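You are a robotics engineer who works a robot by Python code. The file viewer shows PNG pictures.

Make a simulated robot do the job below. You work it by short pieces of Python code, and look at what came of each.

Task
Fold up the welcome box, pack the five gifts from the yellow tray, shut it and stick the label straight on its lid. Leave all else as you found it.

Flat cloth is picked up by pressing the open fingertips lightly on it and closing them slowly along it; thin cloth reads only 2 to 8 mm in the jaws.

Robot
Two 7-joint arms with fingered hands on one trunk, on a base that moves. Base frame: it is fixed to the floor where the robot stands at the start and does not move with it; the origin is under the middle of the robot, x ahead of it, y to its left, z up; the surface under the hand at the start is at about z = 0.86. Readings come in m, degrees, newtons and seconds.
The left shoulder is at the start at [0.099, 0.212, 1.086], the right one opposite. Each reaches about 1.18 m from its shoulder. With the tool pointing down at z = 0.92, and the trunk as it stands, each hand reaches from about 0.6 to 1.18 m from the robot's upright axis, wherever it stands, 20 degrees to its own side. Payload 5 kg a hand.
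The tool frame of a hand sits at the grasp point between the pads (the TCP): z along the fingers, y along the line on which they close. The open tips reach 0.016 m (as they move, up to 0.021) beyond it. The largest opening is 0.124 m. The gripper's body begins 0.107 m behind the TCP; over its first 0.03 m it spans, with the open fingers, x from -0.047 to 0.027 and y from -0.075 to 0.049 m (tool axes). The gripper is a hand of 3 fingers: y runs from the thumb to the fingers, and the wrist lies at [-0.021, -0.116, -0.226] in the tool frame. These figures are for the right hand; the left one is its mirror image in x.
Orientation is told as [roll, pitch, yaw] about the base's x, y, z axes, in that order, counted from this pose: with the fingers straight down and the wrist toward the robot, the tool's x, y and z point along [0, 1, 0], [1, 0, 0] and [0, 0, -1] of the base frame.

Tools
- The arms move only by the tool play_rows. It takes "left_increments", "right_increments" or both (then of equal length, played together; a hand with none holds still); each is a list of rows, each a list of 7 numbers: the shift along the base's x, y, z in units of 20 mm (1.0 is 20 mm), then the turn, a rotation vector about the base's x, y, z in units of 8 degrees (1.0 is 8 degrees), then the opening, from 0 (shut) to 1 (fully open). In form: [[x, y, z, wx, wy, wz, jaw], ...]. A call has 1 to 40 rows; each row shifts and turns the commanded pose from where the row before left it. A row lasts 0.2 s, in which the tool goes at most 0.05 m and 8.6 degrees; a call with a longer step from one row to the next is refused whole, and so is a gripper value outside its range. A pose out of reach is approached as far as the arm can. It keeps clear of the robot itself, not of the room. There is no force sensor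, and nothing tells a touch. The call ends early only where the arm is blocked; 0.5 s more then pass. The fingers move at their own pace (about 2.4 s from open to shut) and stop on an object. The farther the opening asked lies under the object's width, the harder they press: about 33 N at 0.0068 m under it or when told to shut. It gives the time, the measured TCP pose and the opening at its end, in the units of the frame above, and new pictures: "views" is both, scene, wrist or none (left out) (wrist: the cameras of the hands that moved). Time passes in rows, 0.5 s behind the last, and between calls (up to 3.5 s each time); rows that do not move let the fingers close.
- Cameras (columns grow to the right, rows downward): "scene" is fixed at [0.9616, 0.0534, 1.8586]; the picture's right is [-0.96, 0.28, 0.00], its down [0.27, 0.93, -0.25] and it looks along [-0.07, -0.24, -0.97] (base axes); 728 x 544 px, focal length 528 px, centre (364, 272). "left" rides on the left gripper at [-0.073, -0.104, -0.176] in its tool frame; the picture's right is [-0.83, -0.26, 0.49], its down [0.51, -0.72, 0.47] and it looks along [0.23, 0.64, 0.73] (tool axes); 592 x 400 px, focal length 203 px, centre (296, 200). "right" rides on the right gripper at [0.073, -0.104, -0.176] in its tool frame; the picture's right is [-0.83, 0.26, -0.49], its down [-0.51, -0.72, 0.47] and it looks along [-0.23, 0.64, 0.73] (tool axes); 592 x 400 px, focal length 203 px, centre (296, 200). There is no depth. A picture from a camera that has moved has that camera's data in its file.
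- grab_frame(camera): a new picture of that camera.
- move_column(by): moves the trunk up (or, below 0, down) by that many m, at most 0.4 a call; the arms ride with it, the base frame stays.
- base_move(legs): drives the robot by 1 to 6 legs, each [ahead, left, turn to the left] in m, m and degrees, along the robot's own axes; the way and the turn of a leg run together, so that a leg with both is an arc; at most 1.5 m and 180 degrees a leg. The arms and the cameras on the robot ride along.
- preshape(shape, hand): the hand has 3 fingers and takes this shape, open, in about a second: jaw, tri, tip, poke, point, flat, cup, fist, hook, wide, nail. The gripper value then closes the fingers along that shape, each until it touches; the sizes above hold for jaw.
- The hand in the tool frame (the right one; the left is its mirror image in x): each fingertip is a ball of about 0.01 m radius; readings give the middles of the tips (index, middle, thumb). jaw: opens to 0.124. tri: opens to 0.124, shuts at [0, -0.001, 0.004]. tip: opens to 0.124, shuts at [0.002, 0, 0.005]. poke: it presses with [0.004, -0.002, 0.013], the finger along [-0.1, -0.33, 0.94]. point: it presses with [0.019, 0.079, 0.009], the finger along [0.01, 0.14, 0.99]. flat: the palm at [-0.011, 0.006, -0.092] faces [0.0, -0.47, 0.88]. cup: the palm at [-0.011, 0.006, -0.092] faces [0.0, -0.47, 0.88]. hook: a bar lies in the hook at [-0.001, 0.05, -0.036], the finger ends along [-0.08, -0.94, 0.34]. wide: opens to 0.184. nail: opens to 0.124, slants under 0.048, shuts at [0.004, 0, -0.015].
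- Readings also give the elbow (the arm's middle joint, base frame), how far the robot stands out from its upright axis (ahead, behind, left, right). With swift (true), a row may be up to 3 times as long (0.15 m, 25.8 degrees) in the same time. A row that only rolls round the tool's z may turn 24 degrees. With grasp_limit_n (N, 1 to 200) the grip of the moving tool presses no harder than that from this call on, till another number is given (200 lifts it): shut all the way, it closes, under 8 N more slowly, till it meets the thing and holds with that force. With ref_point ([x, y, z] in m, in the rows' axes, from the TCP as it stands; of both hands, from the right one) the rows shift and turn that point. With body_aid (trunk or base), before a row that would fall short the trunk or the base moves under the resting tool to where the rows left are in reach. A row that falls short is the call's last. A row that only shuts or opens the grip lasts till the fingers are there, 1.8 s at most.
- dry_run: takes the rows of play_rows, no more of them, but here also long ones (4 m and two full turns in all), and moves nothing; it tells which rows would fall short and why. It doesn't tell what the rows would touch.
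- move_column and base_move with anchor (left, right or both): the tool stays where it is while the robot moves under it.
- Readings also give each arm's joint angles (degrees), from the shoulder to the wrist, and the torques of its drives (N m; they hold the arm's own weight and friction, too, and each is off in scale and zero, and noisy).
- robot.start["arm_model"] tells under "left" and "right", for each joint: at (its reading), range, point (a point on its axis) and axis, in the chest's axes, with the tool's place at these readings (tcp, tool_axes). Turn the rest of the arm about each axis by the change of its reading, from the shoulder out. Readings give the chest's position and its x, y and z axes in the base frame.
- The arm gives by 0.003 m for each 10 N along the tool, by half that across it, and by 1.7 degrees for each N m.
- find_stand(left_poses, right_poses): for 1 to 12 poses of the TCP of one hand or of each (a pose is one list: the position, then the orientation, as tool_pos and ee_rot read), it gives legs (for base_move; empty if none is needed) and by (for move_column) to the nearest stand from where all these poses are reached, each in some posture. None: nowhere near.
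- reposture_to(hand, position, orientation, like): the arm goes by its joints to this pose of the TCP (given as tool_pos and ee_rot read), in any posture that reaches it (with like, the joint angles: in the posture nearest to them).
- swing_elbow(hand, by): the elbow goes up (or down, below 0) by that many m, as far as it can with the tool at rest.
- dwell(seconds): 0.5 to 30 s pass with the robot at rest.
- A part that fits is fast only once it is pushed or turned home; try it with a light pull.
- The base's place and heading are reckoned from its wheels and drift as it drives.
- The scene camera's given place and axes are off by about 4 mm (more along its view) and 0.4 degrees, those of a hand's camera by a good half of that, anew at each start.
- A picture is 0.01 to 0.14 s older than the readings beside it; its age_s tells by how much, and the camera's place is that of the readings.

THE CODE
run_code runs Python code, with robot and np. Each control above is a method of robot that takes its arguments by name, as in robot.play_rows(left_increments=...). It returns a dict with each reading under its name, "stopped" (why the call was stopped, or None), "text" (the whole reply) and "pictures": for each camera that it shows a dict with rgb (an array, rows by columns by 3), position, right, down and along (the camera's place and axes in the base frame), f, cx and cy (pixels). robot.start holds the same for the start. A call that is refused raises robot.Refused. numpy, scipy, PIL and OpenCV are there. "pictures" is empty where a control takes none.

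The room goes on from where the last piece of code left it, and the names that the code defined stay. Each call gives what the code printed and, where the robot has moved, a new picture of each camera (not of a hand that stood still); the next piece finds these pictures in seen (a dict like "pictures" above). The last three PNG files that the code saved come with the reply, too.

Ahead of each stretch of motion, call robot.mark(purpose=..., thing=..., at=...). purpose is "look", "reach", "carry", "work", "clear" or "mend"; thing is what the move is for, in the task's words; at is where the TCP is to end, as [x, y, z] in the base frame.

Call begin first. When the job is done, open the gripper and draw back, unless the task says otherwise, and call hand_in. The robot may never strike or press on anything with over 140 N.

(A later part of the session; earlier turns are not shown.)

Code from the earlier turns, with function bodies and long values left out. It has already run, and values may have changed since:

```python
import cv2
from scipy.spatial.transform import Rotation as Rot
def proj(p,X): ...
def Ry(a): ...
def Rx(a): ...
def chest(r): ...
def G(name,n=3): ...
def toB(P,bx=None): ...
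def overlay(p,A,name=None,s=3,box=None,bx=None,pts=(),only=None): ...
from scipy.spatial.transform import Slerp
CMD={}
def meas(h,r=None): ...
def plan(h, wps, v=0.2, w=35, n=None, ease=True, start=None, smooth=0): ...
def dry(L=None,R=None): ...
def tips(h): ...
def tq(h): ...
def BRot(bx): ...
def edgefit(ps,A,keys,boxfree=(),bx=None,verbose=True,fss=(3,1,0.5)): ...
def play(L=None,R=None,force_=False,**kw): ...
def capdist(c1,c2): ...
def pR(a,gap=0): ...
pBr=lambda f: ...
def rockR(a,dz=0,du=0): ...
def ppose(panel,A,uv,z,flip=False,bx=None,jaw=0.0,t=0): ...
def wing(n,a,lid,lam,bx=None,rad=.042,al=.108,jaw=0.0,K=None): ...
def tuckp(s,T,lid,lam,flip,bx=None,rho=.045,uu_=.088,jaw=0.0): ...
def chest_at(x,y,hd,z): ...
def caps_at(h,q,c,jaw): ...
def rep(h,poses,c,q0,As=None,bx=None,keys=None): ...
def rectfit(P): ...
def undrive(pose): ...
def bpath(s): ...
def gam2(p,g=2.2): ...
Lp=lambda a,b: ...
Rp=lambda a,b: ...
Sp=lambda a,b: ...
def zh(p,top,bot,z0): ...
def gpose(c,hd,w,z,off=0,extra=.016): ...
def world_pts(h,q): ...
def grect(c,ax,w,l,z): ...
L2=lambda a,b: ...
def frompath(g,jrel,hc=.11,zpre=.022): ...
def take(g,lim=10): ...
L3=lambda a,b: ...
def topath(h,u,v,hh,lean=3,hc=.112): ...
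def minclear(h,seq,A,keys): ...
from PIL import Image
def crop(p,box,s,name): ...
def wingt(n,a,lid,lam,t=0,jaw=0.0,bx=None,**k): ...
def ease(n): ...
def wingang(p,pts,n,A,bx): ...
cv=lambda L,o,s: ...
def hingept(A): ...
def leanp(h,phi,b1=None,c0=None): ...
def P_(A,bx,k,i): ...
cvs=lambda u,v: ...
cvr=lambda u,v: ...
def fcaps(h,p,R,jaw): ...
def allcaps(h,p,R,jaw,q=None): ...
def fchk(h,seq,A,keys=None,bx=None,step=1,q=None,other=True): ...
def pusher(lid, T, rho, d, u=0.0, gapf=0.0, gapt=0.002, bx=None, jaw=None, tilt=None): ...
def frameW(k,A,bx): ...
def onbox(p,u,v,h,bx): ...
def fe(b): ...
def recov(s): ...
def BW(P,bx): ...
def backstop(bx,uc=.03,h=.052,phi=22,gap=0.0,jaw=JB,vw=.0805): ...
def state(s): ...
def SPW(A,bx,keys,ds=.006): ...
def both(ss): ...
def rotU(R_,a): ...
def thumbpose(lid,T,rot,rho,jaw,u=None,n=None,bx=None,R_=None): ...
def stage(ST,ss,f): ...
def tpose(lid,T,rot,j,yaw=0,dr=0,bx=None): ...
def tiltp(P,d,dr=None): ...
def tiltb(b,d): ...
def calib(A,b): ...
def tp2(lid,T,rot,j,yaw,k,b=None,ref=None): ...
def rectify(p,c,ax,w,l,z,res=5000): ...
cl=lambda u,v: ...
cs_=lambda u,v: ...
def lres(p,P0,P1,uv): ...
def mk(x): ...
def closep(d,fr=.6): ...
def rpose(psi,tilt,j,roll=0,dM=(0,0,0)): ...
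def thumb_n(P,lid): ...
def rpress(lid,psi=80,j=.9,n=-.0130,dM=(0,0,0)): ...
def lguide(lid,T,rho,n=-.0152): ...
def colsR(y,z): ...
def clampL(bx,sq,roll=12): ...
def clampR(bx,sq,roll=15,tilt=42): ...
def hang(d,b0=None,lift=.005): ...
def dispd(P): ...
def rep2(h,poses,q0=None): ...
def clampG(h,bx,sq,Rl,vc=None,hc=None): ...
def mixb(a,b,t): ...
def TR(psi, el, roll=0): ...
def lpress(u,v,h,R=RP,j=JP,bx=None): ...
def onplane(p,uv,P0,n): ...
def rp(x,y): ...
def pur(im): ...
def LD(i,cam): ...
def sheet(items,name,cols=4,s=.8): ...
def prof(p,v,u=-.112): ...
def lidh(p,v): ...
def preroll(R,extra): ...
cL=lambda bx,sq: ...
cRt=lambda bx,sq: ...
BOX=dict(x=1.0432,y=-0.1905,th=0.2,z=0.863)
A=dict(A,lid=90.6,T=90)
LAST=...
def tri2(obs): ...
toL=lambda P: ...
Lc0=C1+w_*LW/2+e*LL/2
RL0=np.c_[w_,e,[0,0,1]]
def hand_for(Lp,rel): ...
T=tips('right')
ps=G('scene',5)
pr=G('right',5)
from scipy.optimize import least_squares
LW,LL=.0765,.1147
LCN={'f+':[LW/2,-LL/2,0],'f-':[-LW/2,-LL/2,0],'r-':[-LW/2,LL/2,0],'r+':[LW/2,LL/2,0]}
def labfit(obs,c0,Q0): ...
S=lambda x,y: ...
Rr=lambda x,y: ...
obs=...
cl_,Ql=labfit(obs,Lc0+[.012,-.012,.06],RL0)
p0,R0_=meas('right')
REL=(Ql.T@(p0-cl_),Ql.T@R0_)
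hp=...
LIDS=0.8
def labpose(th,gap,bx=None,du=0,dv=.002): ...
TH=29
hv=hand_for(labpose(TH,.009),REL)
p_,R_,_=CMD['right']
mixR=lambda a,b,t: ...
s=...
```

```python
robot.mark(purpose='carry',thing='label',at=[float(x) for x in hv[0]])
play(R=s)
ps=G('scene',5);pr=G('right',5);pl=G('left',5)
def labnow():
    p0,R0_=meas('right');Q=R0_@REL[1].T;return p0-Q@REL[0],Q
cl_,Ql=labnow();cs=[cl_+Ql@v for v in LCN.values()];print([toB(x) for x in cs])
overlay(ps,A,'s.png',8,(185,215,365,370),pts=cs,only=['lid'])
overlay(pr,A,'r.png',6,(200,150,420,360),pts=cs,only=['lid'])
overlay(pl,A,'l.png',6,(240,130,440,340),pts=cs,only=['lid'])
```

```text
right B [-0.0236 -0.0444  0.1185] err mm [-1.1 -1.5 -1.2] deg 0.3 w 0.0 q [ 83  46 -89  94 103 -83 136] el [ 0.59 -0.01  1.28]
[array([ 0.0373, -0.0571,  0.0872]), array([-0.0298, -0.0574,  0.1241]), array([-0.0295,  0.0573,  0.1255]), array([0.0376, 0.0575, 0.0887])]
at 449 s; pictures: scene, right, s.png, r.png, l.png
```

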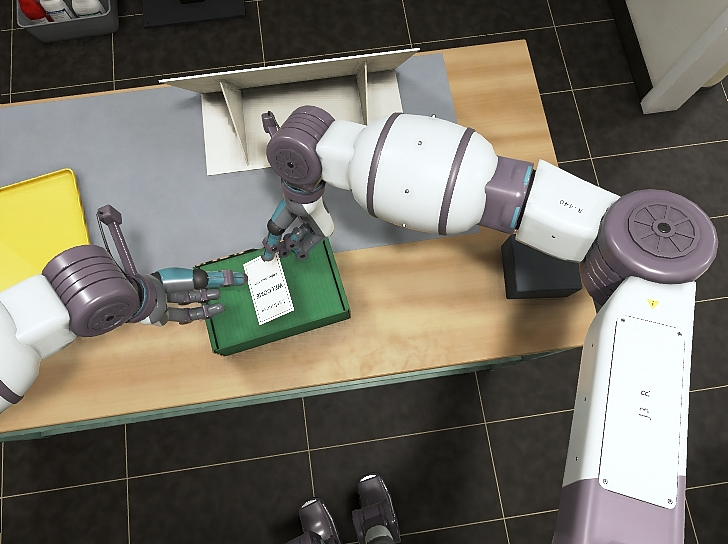

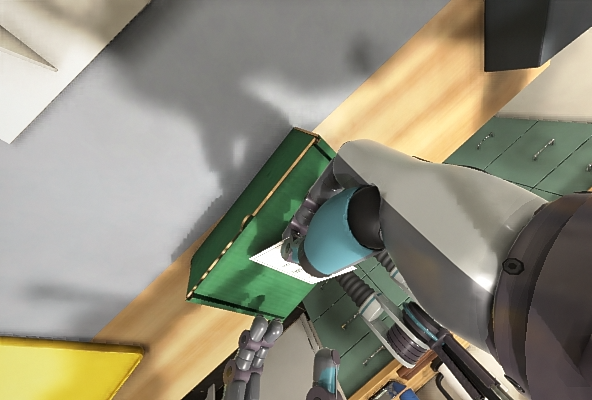

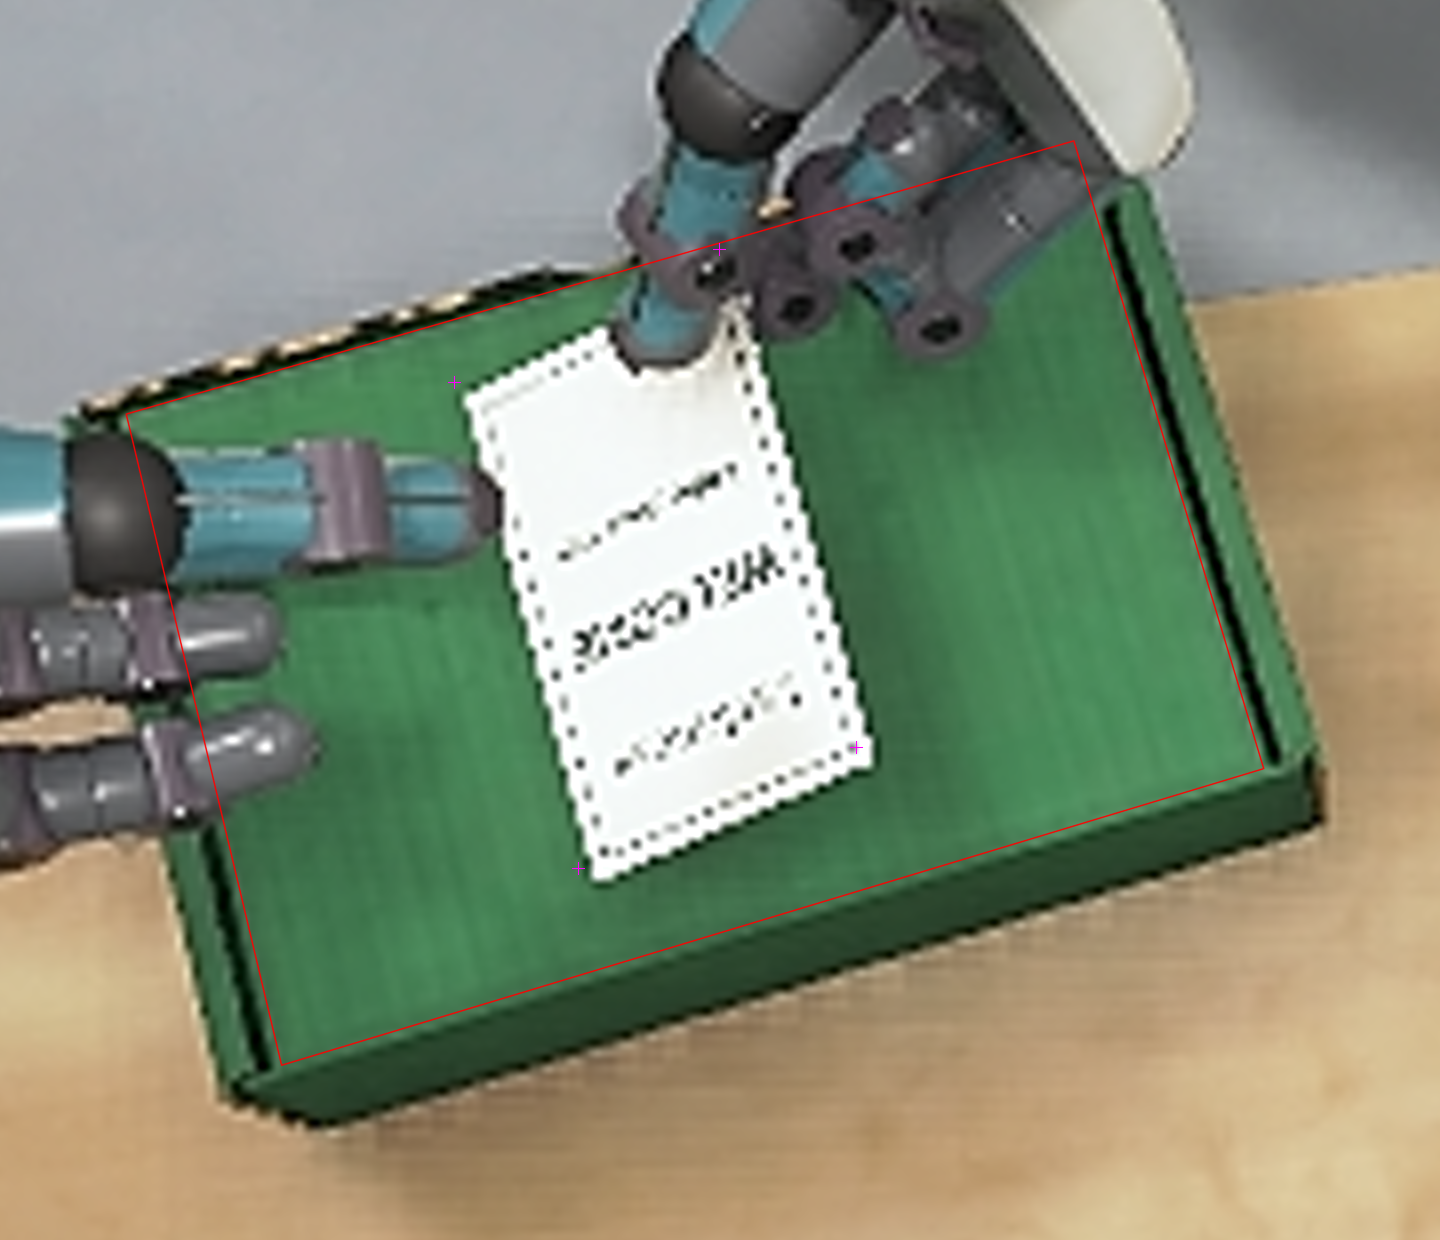

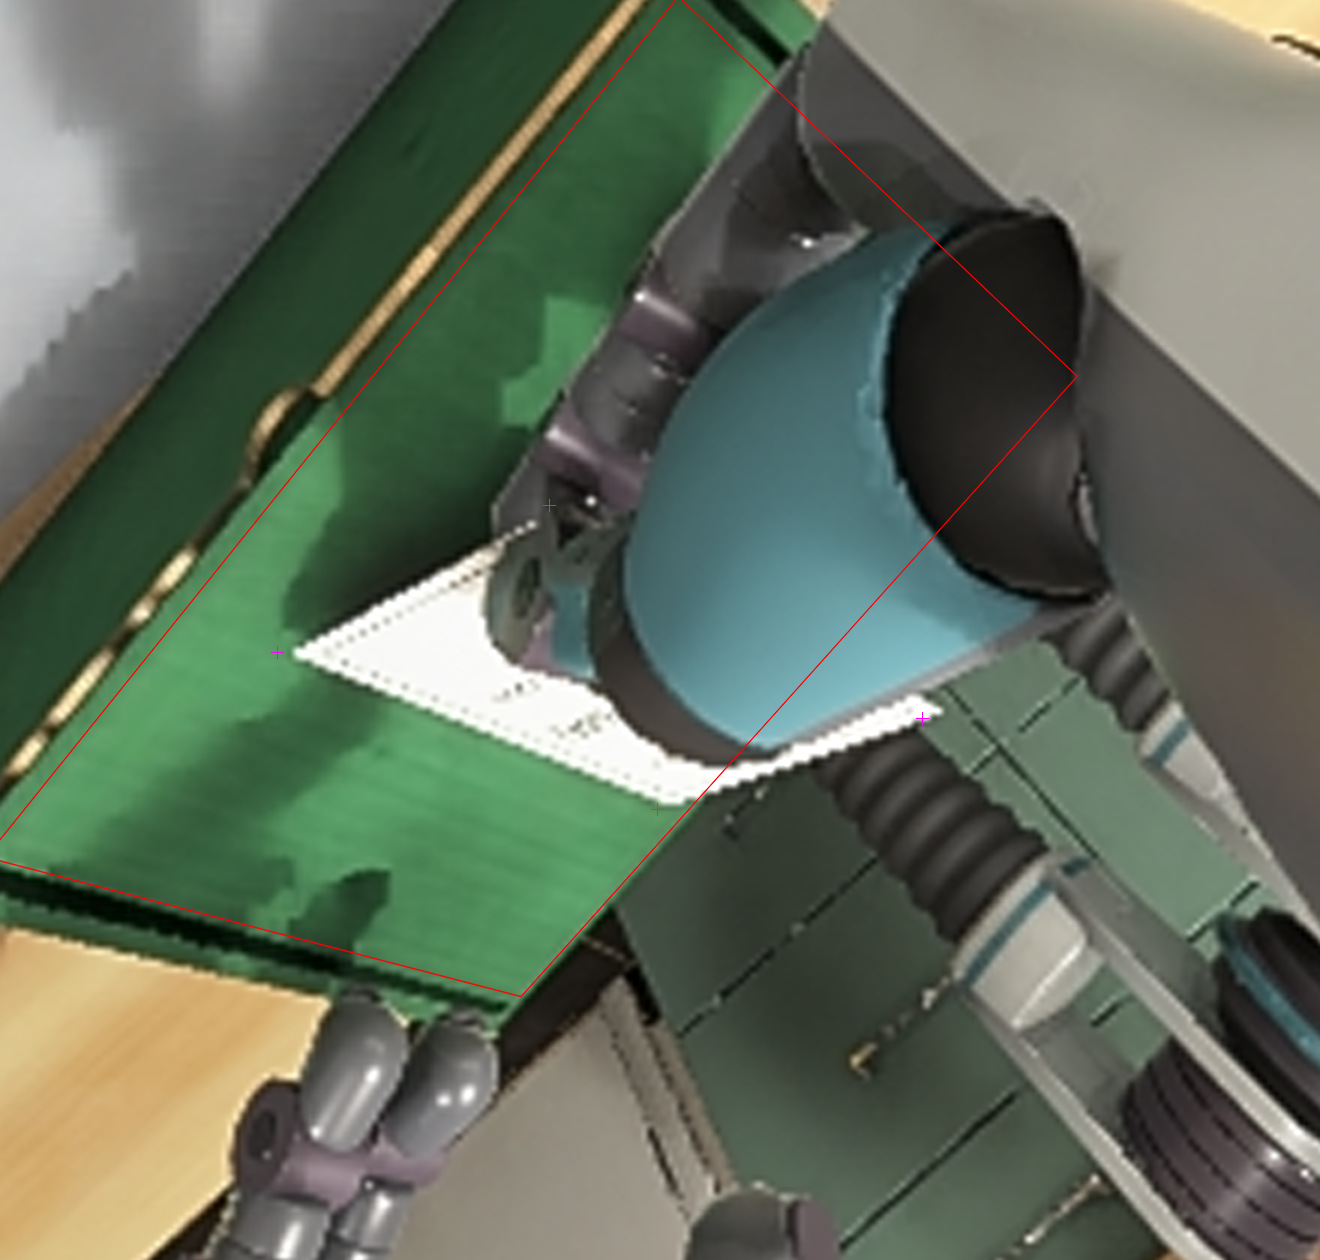

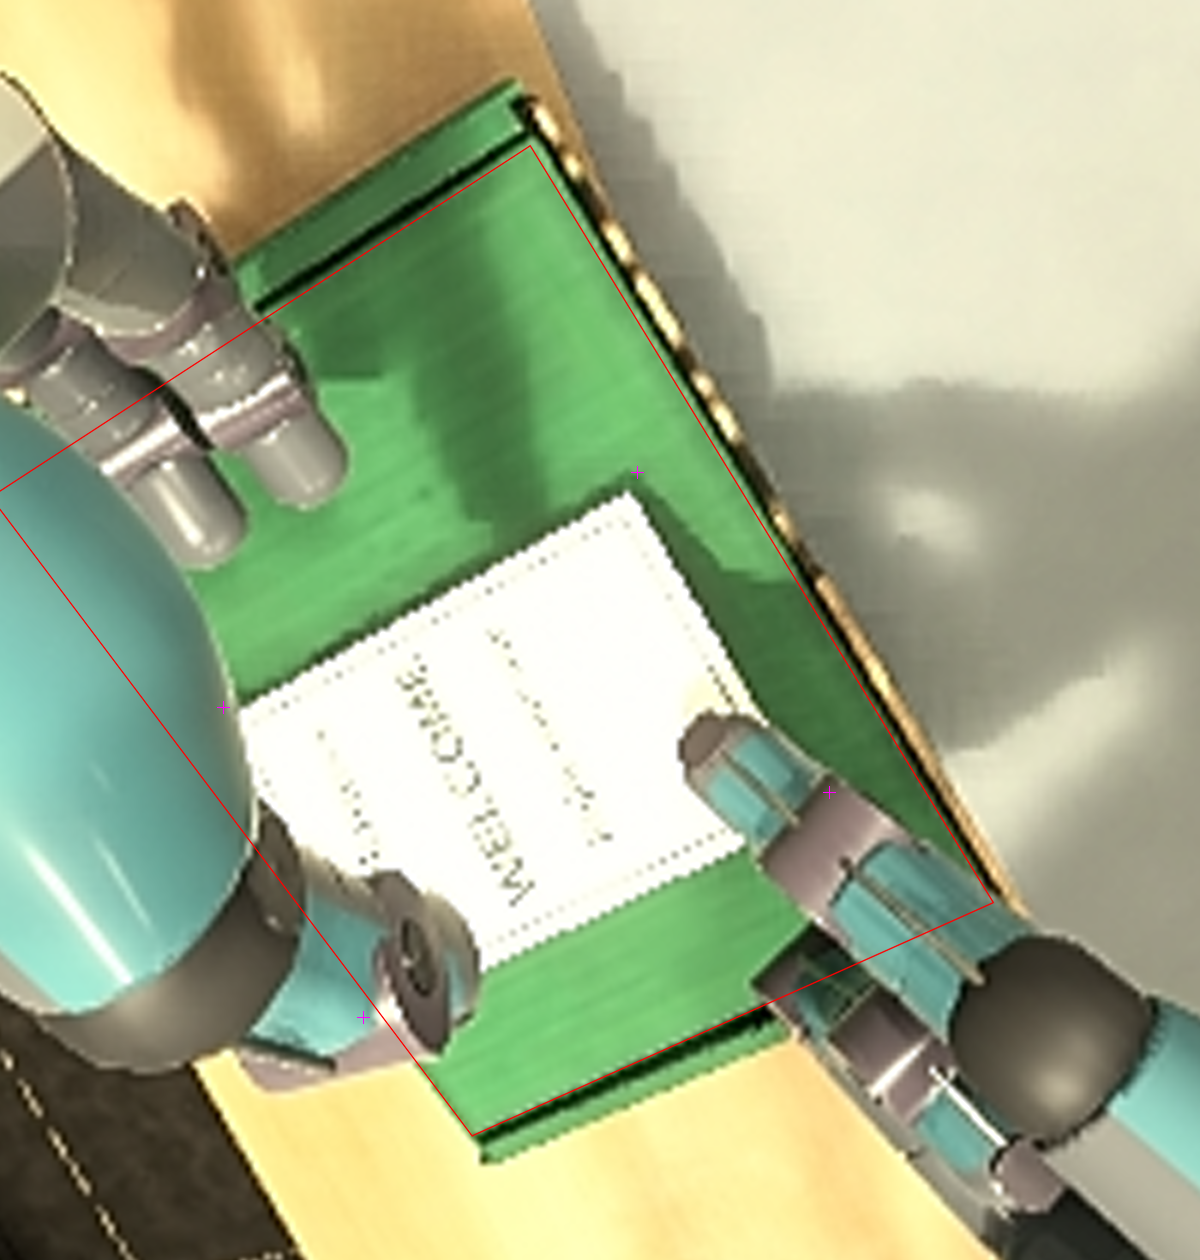

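```python
S=lambda x,y:np.array((185+x/8,215+y/8));Rr=lambda x,y:np.array((200+x/6,150+y/6));Ll=lambda x,y:np.array((240+x/6,130+y/6))
obs=[(ps,'f+',S(463,397)),(ps,'r+',S(596,884)),(ps,'r-',S(876,762)),(pr,'f+',Rr(291,654)),(pr,'r-',Rr(944,712)),(pr,'r+',Rr(672,806)),(pl,'f+',Ll(629,490))]
c1,Q1=labfit(obs,cl_,Ql)
print([toB(c1+Q1@v) for v in LCN.values()]);print(np.round(BRot(BOX).T@Q1,3))
# edge-based refinement
def edgepts(p,P0,P1,n=14,rng=3.0,sign=None,ch=2):
    out=[];g=p['rgb'][...,ch].astype(np.float32)
    a,b=proj(p,P0),proj(p,P1);t=(b-a)/np.linalg.norm(b-a);nn=np.array([-t[1],t[0]]);ss=np.arange(-rng,rng+.01,.25)
    for k in np.linspace(.08,.92,n):
        c0=proj(p,P0+(P1-P0)*k);pts=np.array([[c0+nn*s_+t*o for s_ in ss] for o in(-1,0,1)],np.float32)
        v=cv2.remap(g,pts[...,0]-.5,pts[...,1]-.5,cv2.INTER_LINEAR).mean(0)
        hi_,lo_=max(v[0],v[-1]),min(v[0],v[-1])
        if hi_<205 or lo_>135: continue
        m=(hi_+lo_)/2;idx=np.where(np.diff(np.sign(v-m))!=0)[0]
        if len(idx)!=1: continue
        i=idx[0];out.append(c0+nn*(ss[i]+.25*(m-v[i])/(v[i+1]-v[i])))
    return out
def labedge(cams,c0,Q0,rng=2.5,size=False):
    ks=list(LCN);E=[]
    for p in cams:
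        for i in range(4):
            a,b=np.array(LCN[ks[i]]),np.array(LCN[ks[(i+1)%4]])
            for uv in edgepts(p,c0+Q0@a,c0+Q0@b,rng=rng): E.append((p,a,b,uv))
    def un(x): return c0+x[:3]/1000,Rot.from_rotvec(np.radians(x[3:6])).as_matrix()@Q0
    def f(x):
        c_,Q=un(x);o=[]
        for p,a,b,uv in E:
            A_,B_=proj(p,c_+Q@a),proj(p,c_+Q@b);t=(B_-A_)/np.linalg.norm(B_-A_);o.append((uv-A_)@np.array([-t[1],t[0]]))
        return np.r_[o,x[:6]*.02]
    r_=least_squares(f,np.zeros(6),loss='soft_l1',f_scale=.4);print(len(E),'rms',np.sqrt(np.mean(r_.fun**2)).round(2));return un(r_.x)
c2,Q2=labedge([ps,pr,pl],c1,Q1)
print([toB(c2+Q2@v) for v in LCN.values()]);print(np.round(BRot(BOX).T@Q2,3))
for cams in([ps],[pl],[pr],[ps,pl,pr]): edgefit(cams,A,[],('x','y','th'),BOX)
Image.fromarray(np.hstack([rectify(p,BW((0,0,0),BOX),0,.28,.2,.943,res=2500) for p in(ps,pl,pr)])).save('a.png')
```

```text
res [ 0.2 -0.4 -0.1 -0.4 -0.3 -0.4  1.2  0.2 -0.8  0.   0.3 -0.1 -0.3 -0.3]
[array([ 0.0356, -0.0535,  0.088 ]), array([-0.0316, -0.0542,  0.1245]), array([-0.0324,  0.0605,  0.1253]), array([0.0349, 0.0612, 0.0888])]
[[ 0.879 -0.006  0.476]
 [ 0.009  1.    -0.003]
 [-0.476  0.007  0.879]]
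93 rms 0.42
[array([ 0.0349, -0.0537,  0.0877]), array([-0.0325, -0.054 ,  0.1238]), array([-0.0322,  0.0607,  0.1254]), array([0.0353, 0.061 , 0.0893])]
[[ 0.882  0.003  0.472]
 [ 0.004  1.    -0.014]
 [-0.472  0.014  0.882]]
{} {'x': 1.0417, 'y': -0.1902, 'th': 0.106, 'z': 0.863, 'rx': 0.0, 'ry': 0.0} inl 0.64
{} {'x': 1.0435, 'y': -0.1908, 'th': 0.4574, 'z': 0.863, 'rx': 0.0, 'ry': 0.0} inl 0.6
{} {'x': 1.0438, 'y': -0.1927, 'th': 1.3006, 'z': 0.863, 'rx': 0.0, 'ry': 0.0} inl 0.41
{} {'x': 1.0435, 'y': -0.1907, 'th': 0.54, 'z': 0.863, 'rx': 0.0, 'ry': 0.0} inl 0.5
at 449 s; pictures: none, as the robot has not moved
```

```python
p0,R0_=meas('right');REL=(Q2.T@(p0-c2),Q2.T@R0_)
p_,R_,_=CMD['right']
dn=p_+BRot(BOX)@[.0028,-.001,-.009]
sR=plan('right',[(dn,R_,0,.02)],n=4)
OFFL=np.array([.0025,.0004,.0006])
def lp(u,v,h):
    P=lpress(u,v,h);P[0]=P[0]-OFFL;return P
hold=lp(.031,-.011,.0945-.0095-.0012)
sL=plan('left',[(*lp(.036,-.010,.102),.07),(*hold,.025)],smooth=1)
print(len(sL),len(sR))
cR_=allcaps('right',dn,R_,0);cL_=allcaps('left',*hold);print(capdist(cR_,cL_))
robot.mark(purpose='work',thing='label (set its edge on the lid and hold it there)',at=[float(x) for x in dn])
t0=tq('left')
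play(sL,sR)
print(tq('left')-t0,[toB(t) for t in tips('left')],[toB(t) for t in tips('right')])
ps=G('scene',5);pr=G('right',5);pl=G('left',5)
cl_,Ql=labnow();c3,Q3=labedge([ps,pr,pl],cl_,Ql)
cs=[c3+Q3@v for v in LCN.values()];print([toB(x) for x in cs])
overlay(ps,A,'s.png',8,(185,215,365,370),pts=cs,only=['lid'])
overlay(pr,A,'r.png',6,(200,150,420,360),pts=cs,only=['lid'])
overlay(pl,A,'l.png',6,(240,100,440,310),pts=cs,only=['lid'])
```

```text
10 4
(0.029, 'thumb1', 't0')
left B [ 0.0051 -0.0026  0.1334] err mm [1.4 0.2 0.8] deg 0.2 w 0.0747 q [  99   30 -110  107   90  -57  160] el [ 1.54 -0.01  1.37]
right B [-0.0211 -0.0447  0.1095] err mm [-1.4 -0.8 -1.2] deg 0.3 w 0.0 q [ 82  45 -89  93 102 -82 136] el [ 0.6  -0.01  1.28]
[ 1.2   0.48  1.13  1.69 -0.18 -0.19  0.08] [array([ 0.03  , -0.0118,  0.0929]), array([0.0315, 0.0129, 0.0941]), array([-0.0274, -0.0021,  0.1689])] [array([-0.0211, -0.0464,  0.1001]), array([-0.0748, -0.0529,  0.1572]), array([-0.0151, -0.0465,  0.1124])]
54 rms 0.38
[array([ 0.0372, -0.0535,  0.0785]), array([-0.0297, -0.0534,  0.1156]), array([-0.0283,  0.0612,  0.1181]), array([0.0386, 0.0612, 0.081 ])]
at 451 s; pictures: scene, right, left, s.png, r.png, l.png
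```

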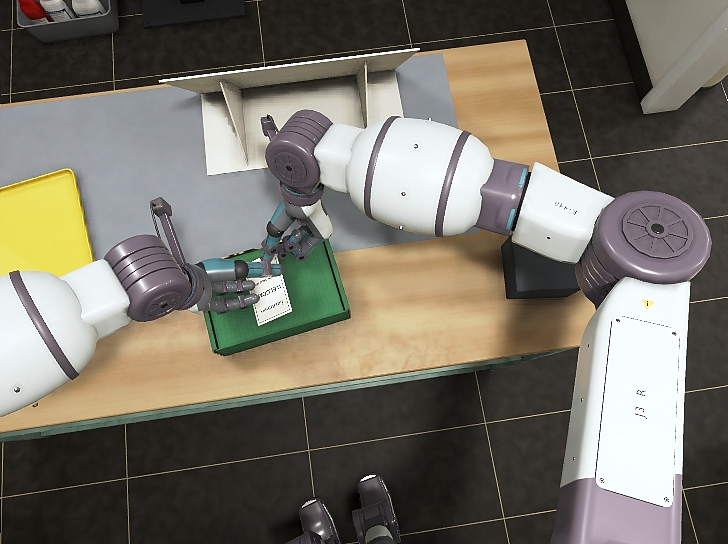

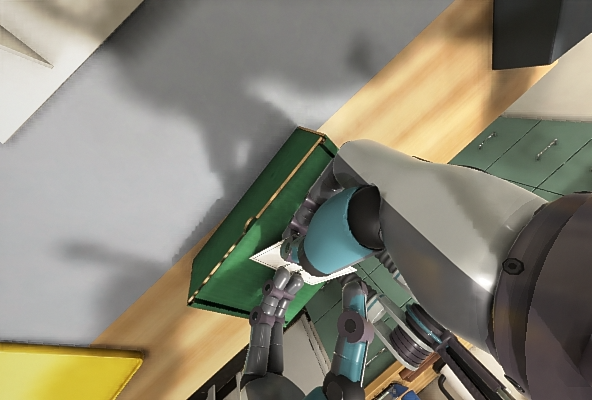

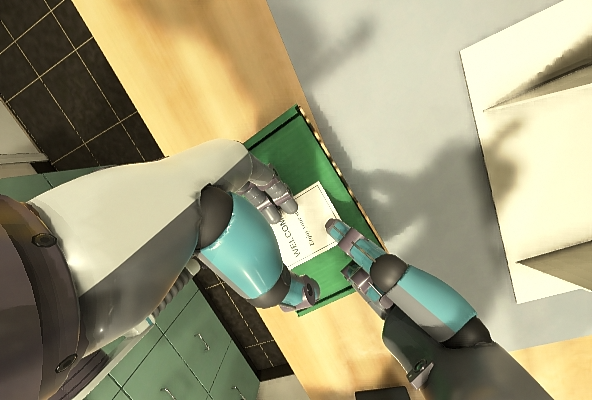

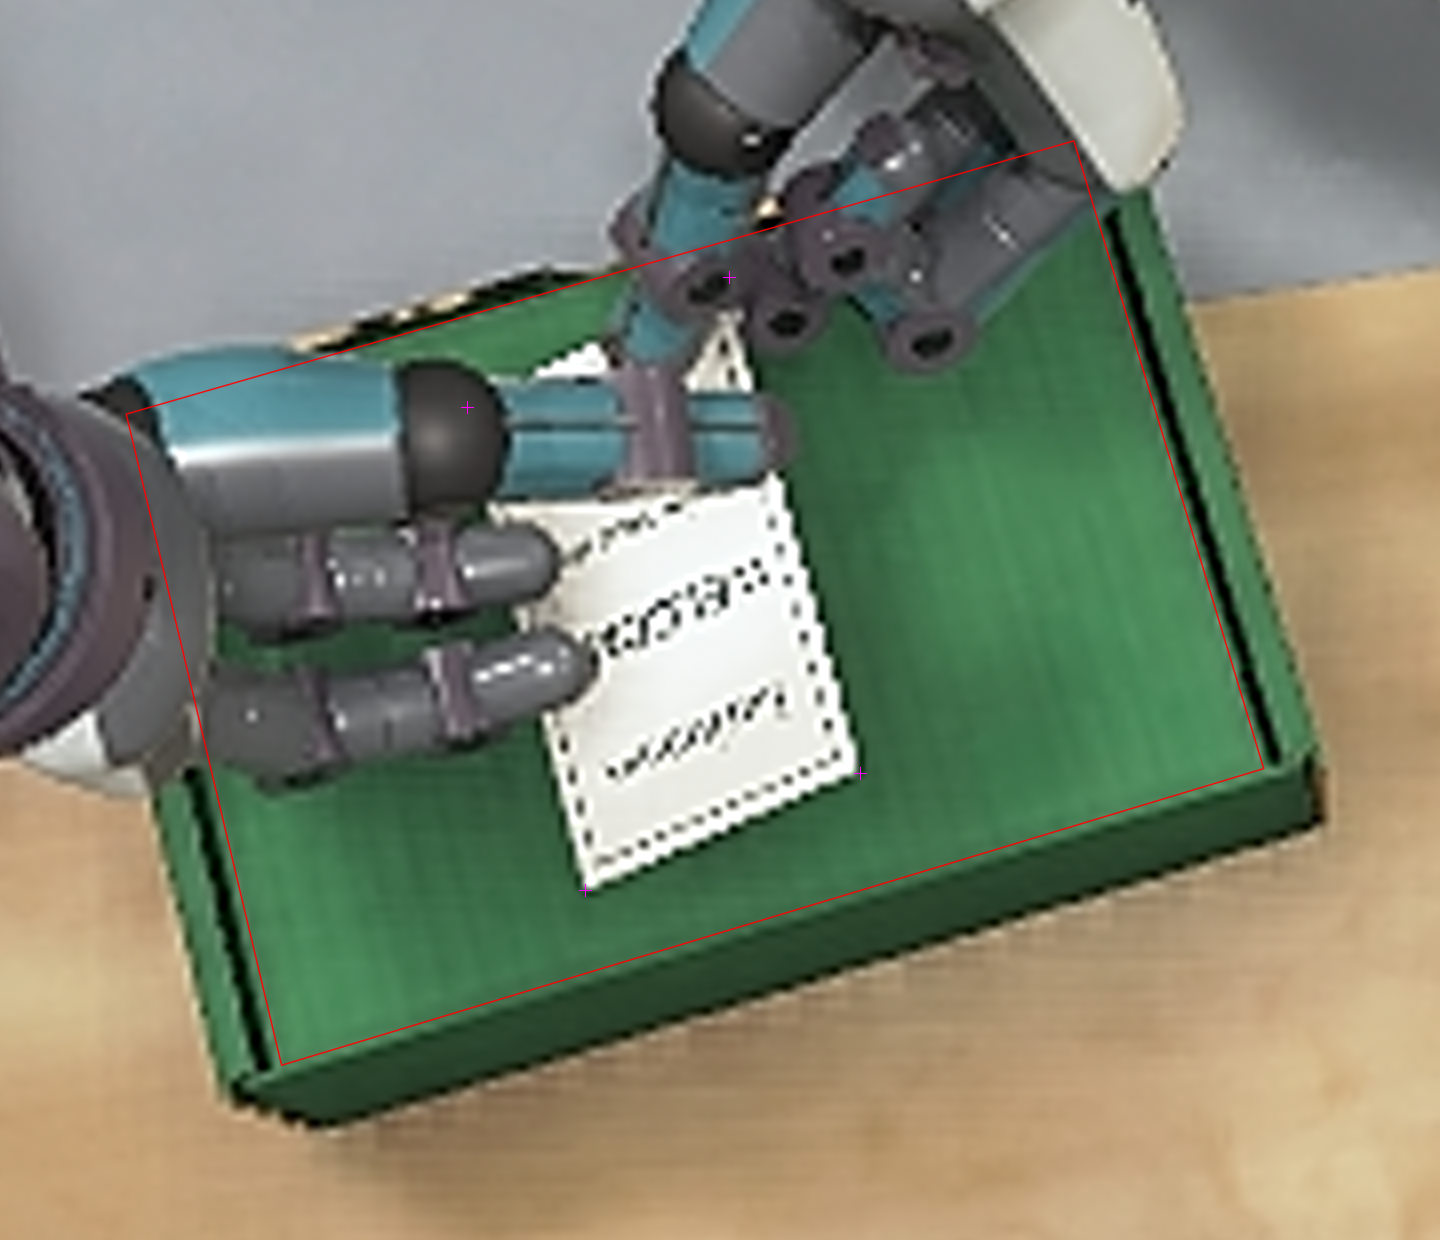

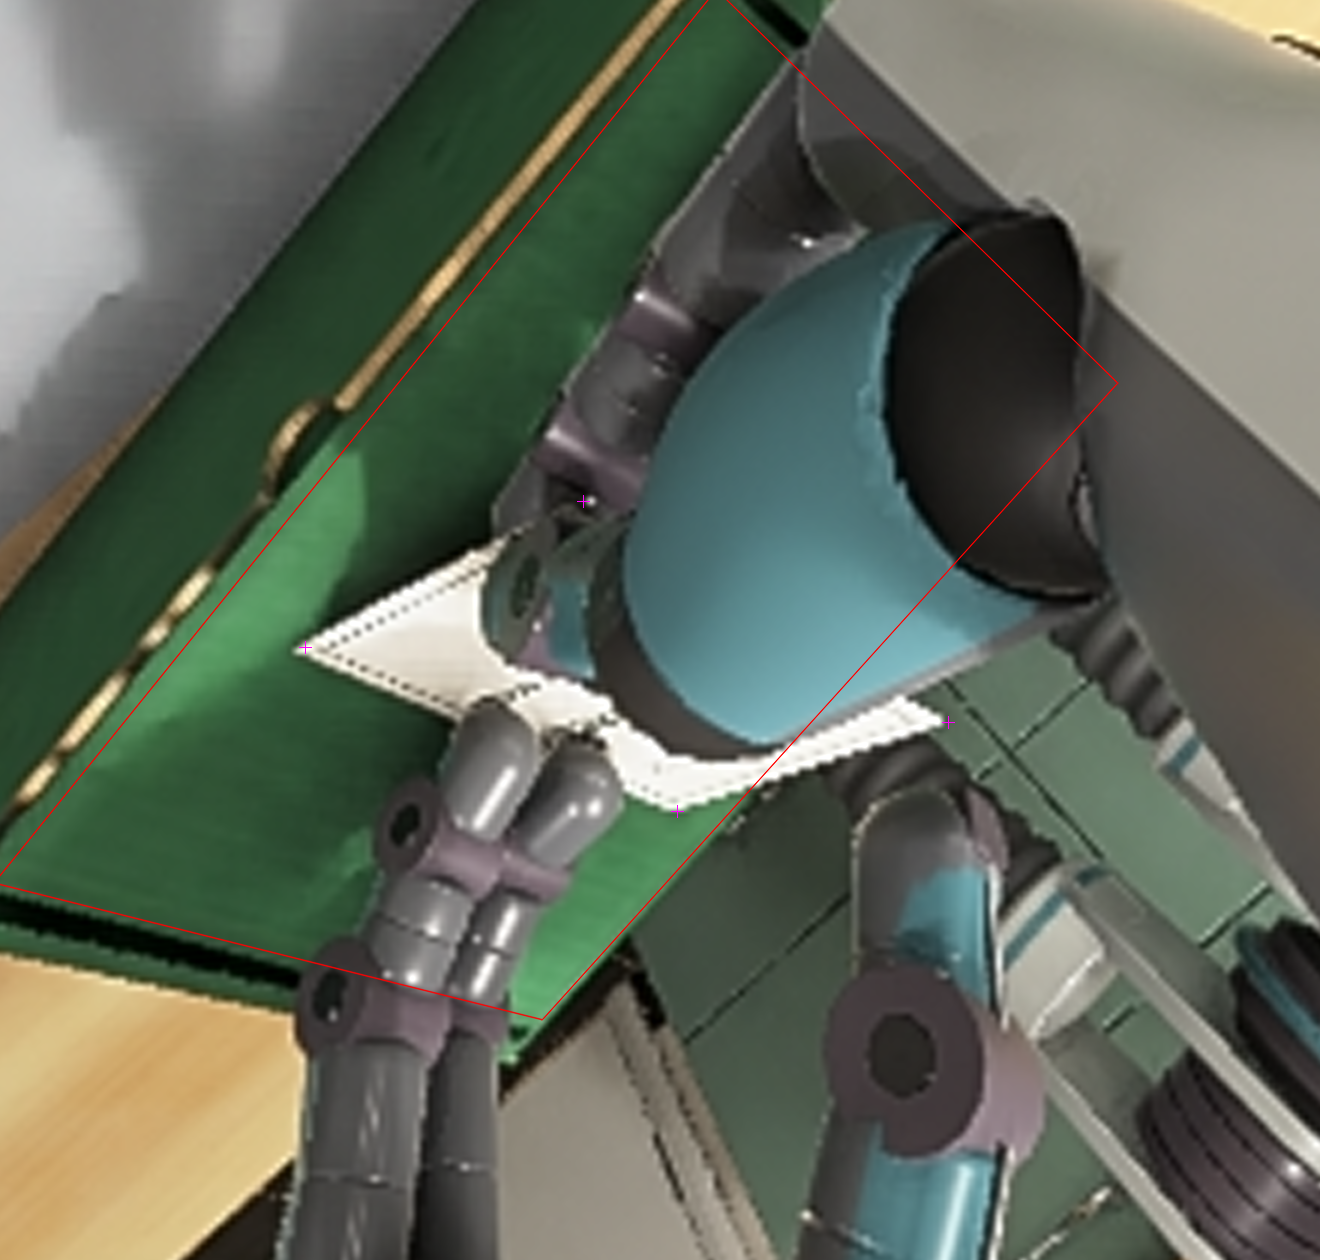

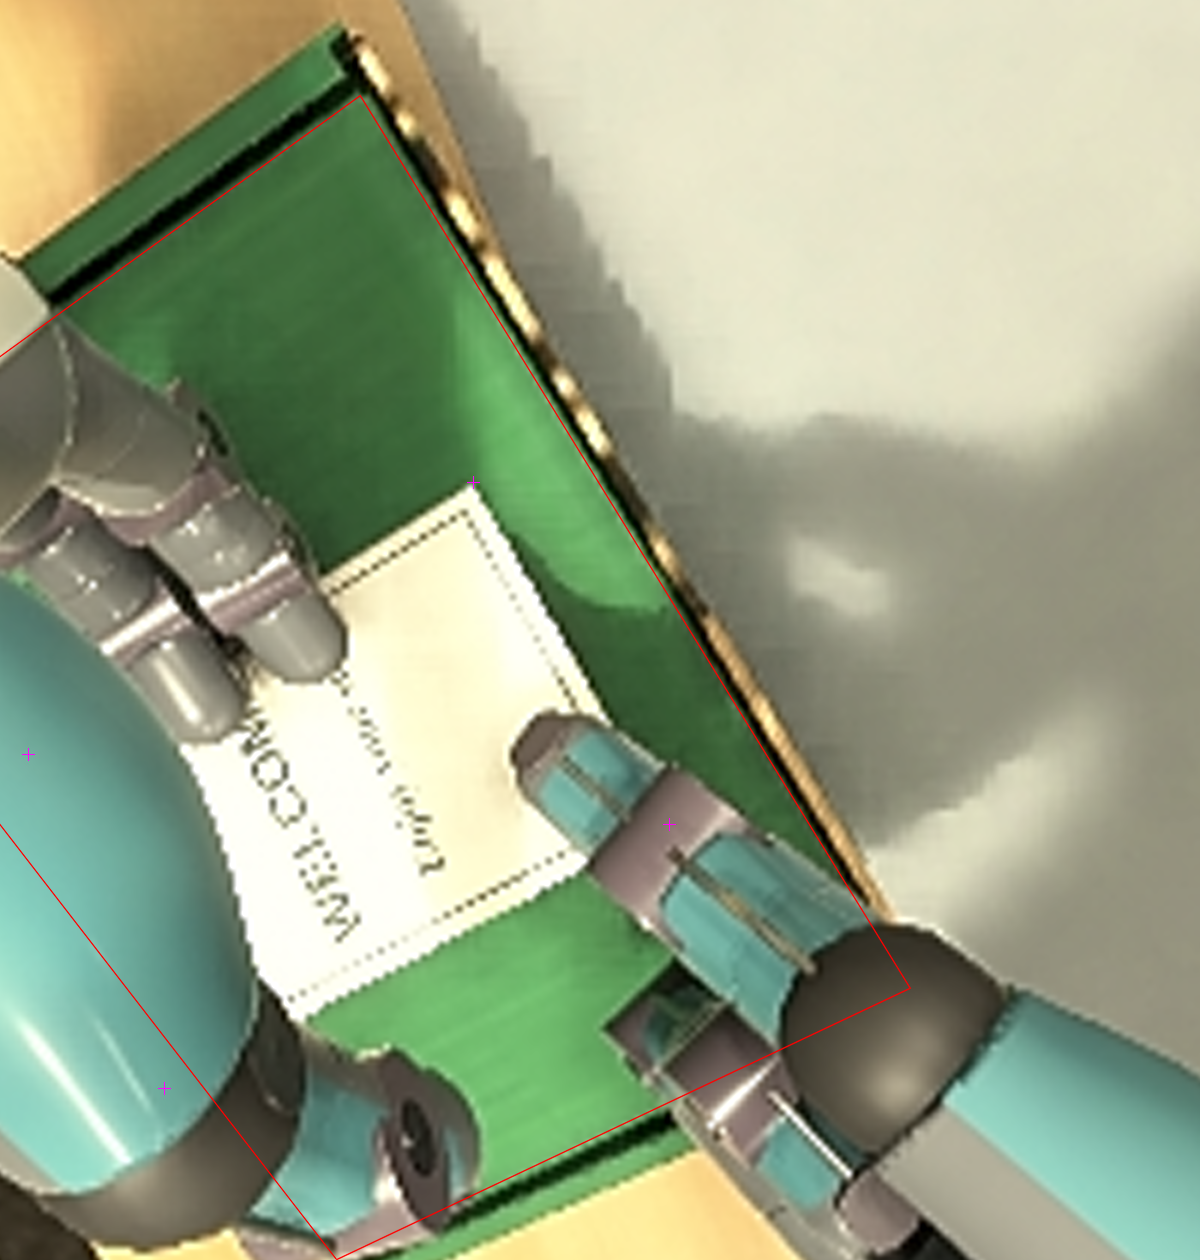

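```python
p_,R_,_=CMD['right'];nrm=Q3[:,2];dvec=BRot(BOX)@np.array([-.68,-.72,.12])
o1=p_+nrm*.003
sR=[[p_+nrm*.0015,R_,.05],[o1,R_,.05]]+[[o1+dvec*d,R_,j] for d,j in((.004,.05),(.014,.05),(.028,.05),(.042,.08),(.050,.1))]
hs=[.0932,.0924,.0920,.0912,.0898,.0886,.0882]
sL=[lp(.031,-.011,h-.0095) for h in hs]
robot.mark(purpose='clear',thing='label (let go while the left fingers hold it)',at=[float(x) for x in sR[-1][0]])
play(sL,sR)
print(tq('left')-t0,[toB(t) for t in tips('left')],[toB(t) for t in tips('right')])
ps=G('scene',5);pr=G('right',5);pl=G('left',5)
cf,Qf=labpose(0,0)
cs=[cf+Qf@v for v in LCN.values()]
overlay(ps,A,'s.png',8,(185,215,365,370),pts=cs,only=['lid'])
overlay(pr,A,'r.png',6,(200,150,420,360),pts=cs,only=['lid'])
overlay(pl,A,'l.png',6,(240,100,440,310),pts=cs,only=['lid'])
```

```text
left B [ 0.0066 -0.0024  0.1288] err mm [2.9 0.4 1.3] deg 0.2 w 0.0737 q [  99   30 -110  107   90  -57  160] el [ 1.54 -0.02  1.37]
right B [-0.0533 -0.0794  0.1204] err mm [-1.   0.6  1. ] deg 0.3 w 0.0139 q [ 84  45 -89  87 104 -85 130] el [ 0.59 -0.01  1.29]
[ 0.37 -0.39  0.69  0.92 -0.23 -0.2   0.11] [array([ 0.0318, -0.0115,  0.0885]), array([0.0317, 0.0122, 0.09  ]), array([-0.0262, -0.002 ,  0.1641])] [array([-0.0577, -0.0783,  0.1048]), array([-0.0957, -0.0841,  0.1609]), array([-0.0401, -0.0816,  0.1307])]
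at 453 s; pictures: scene, right, left, s.png, r.png, l.png
```

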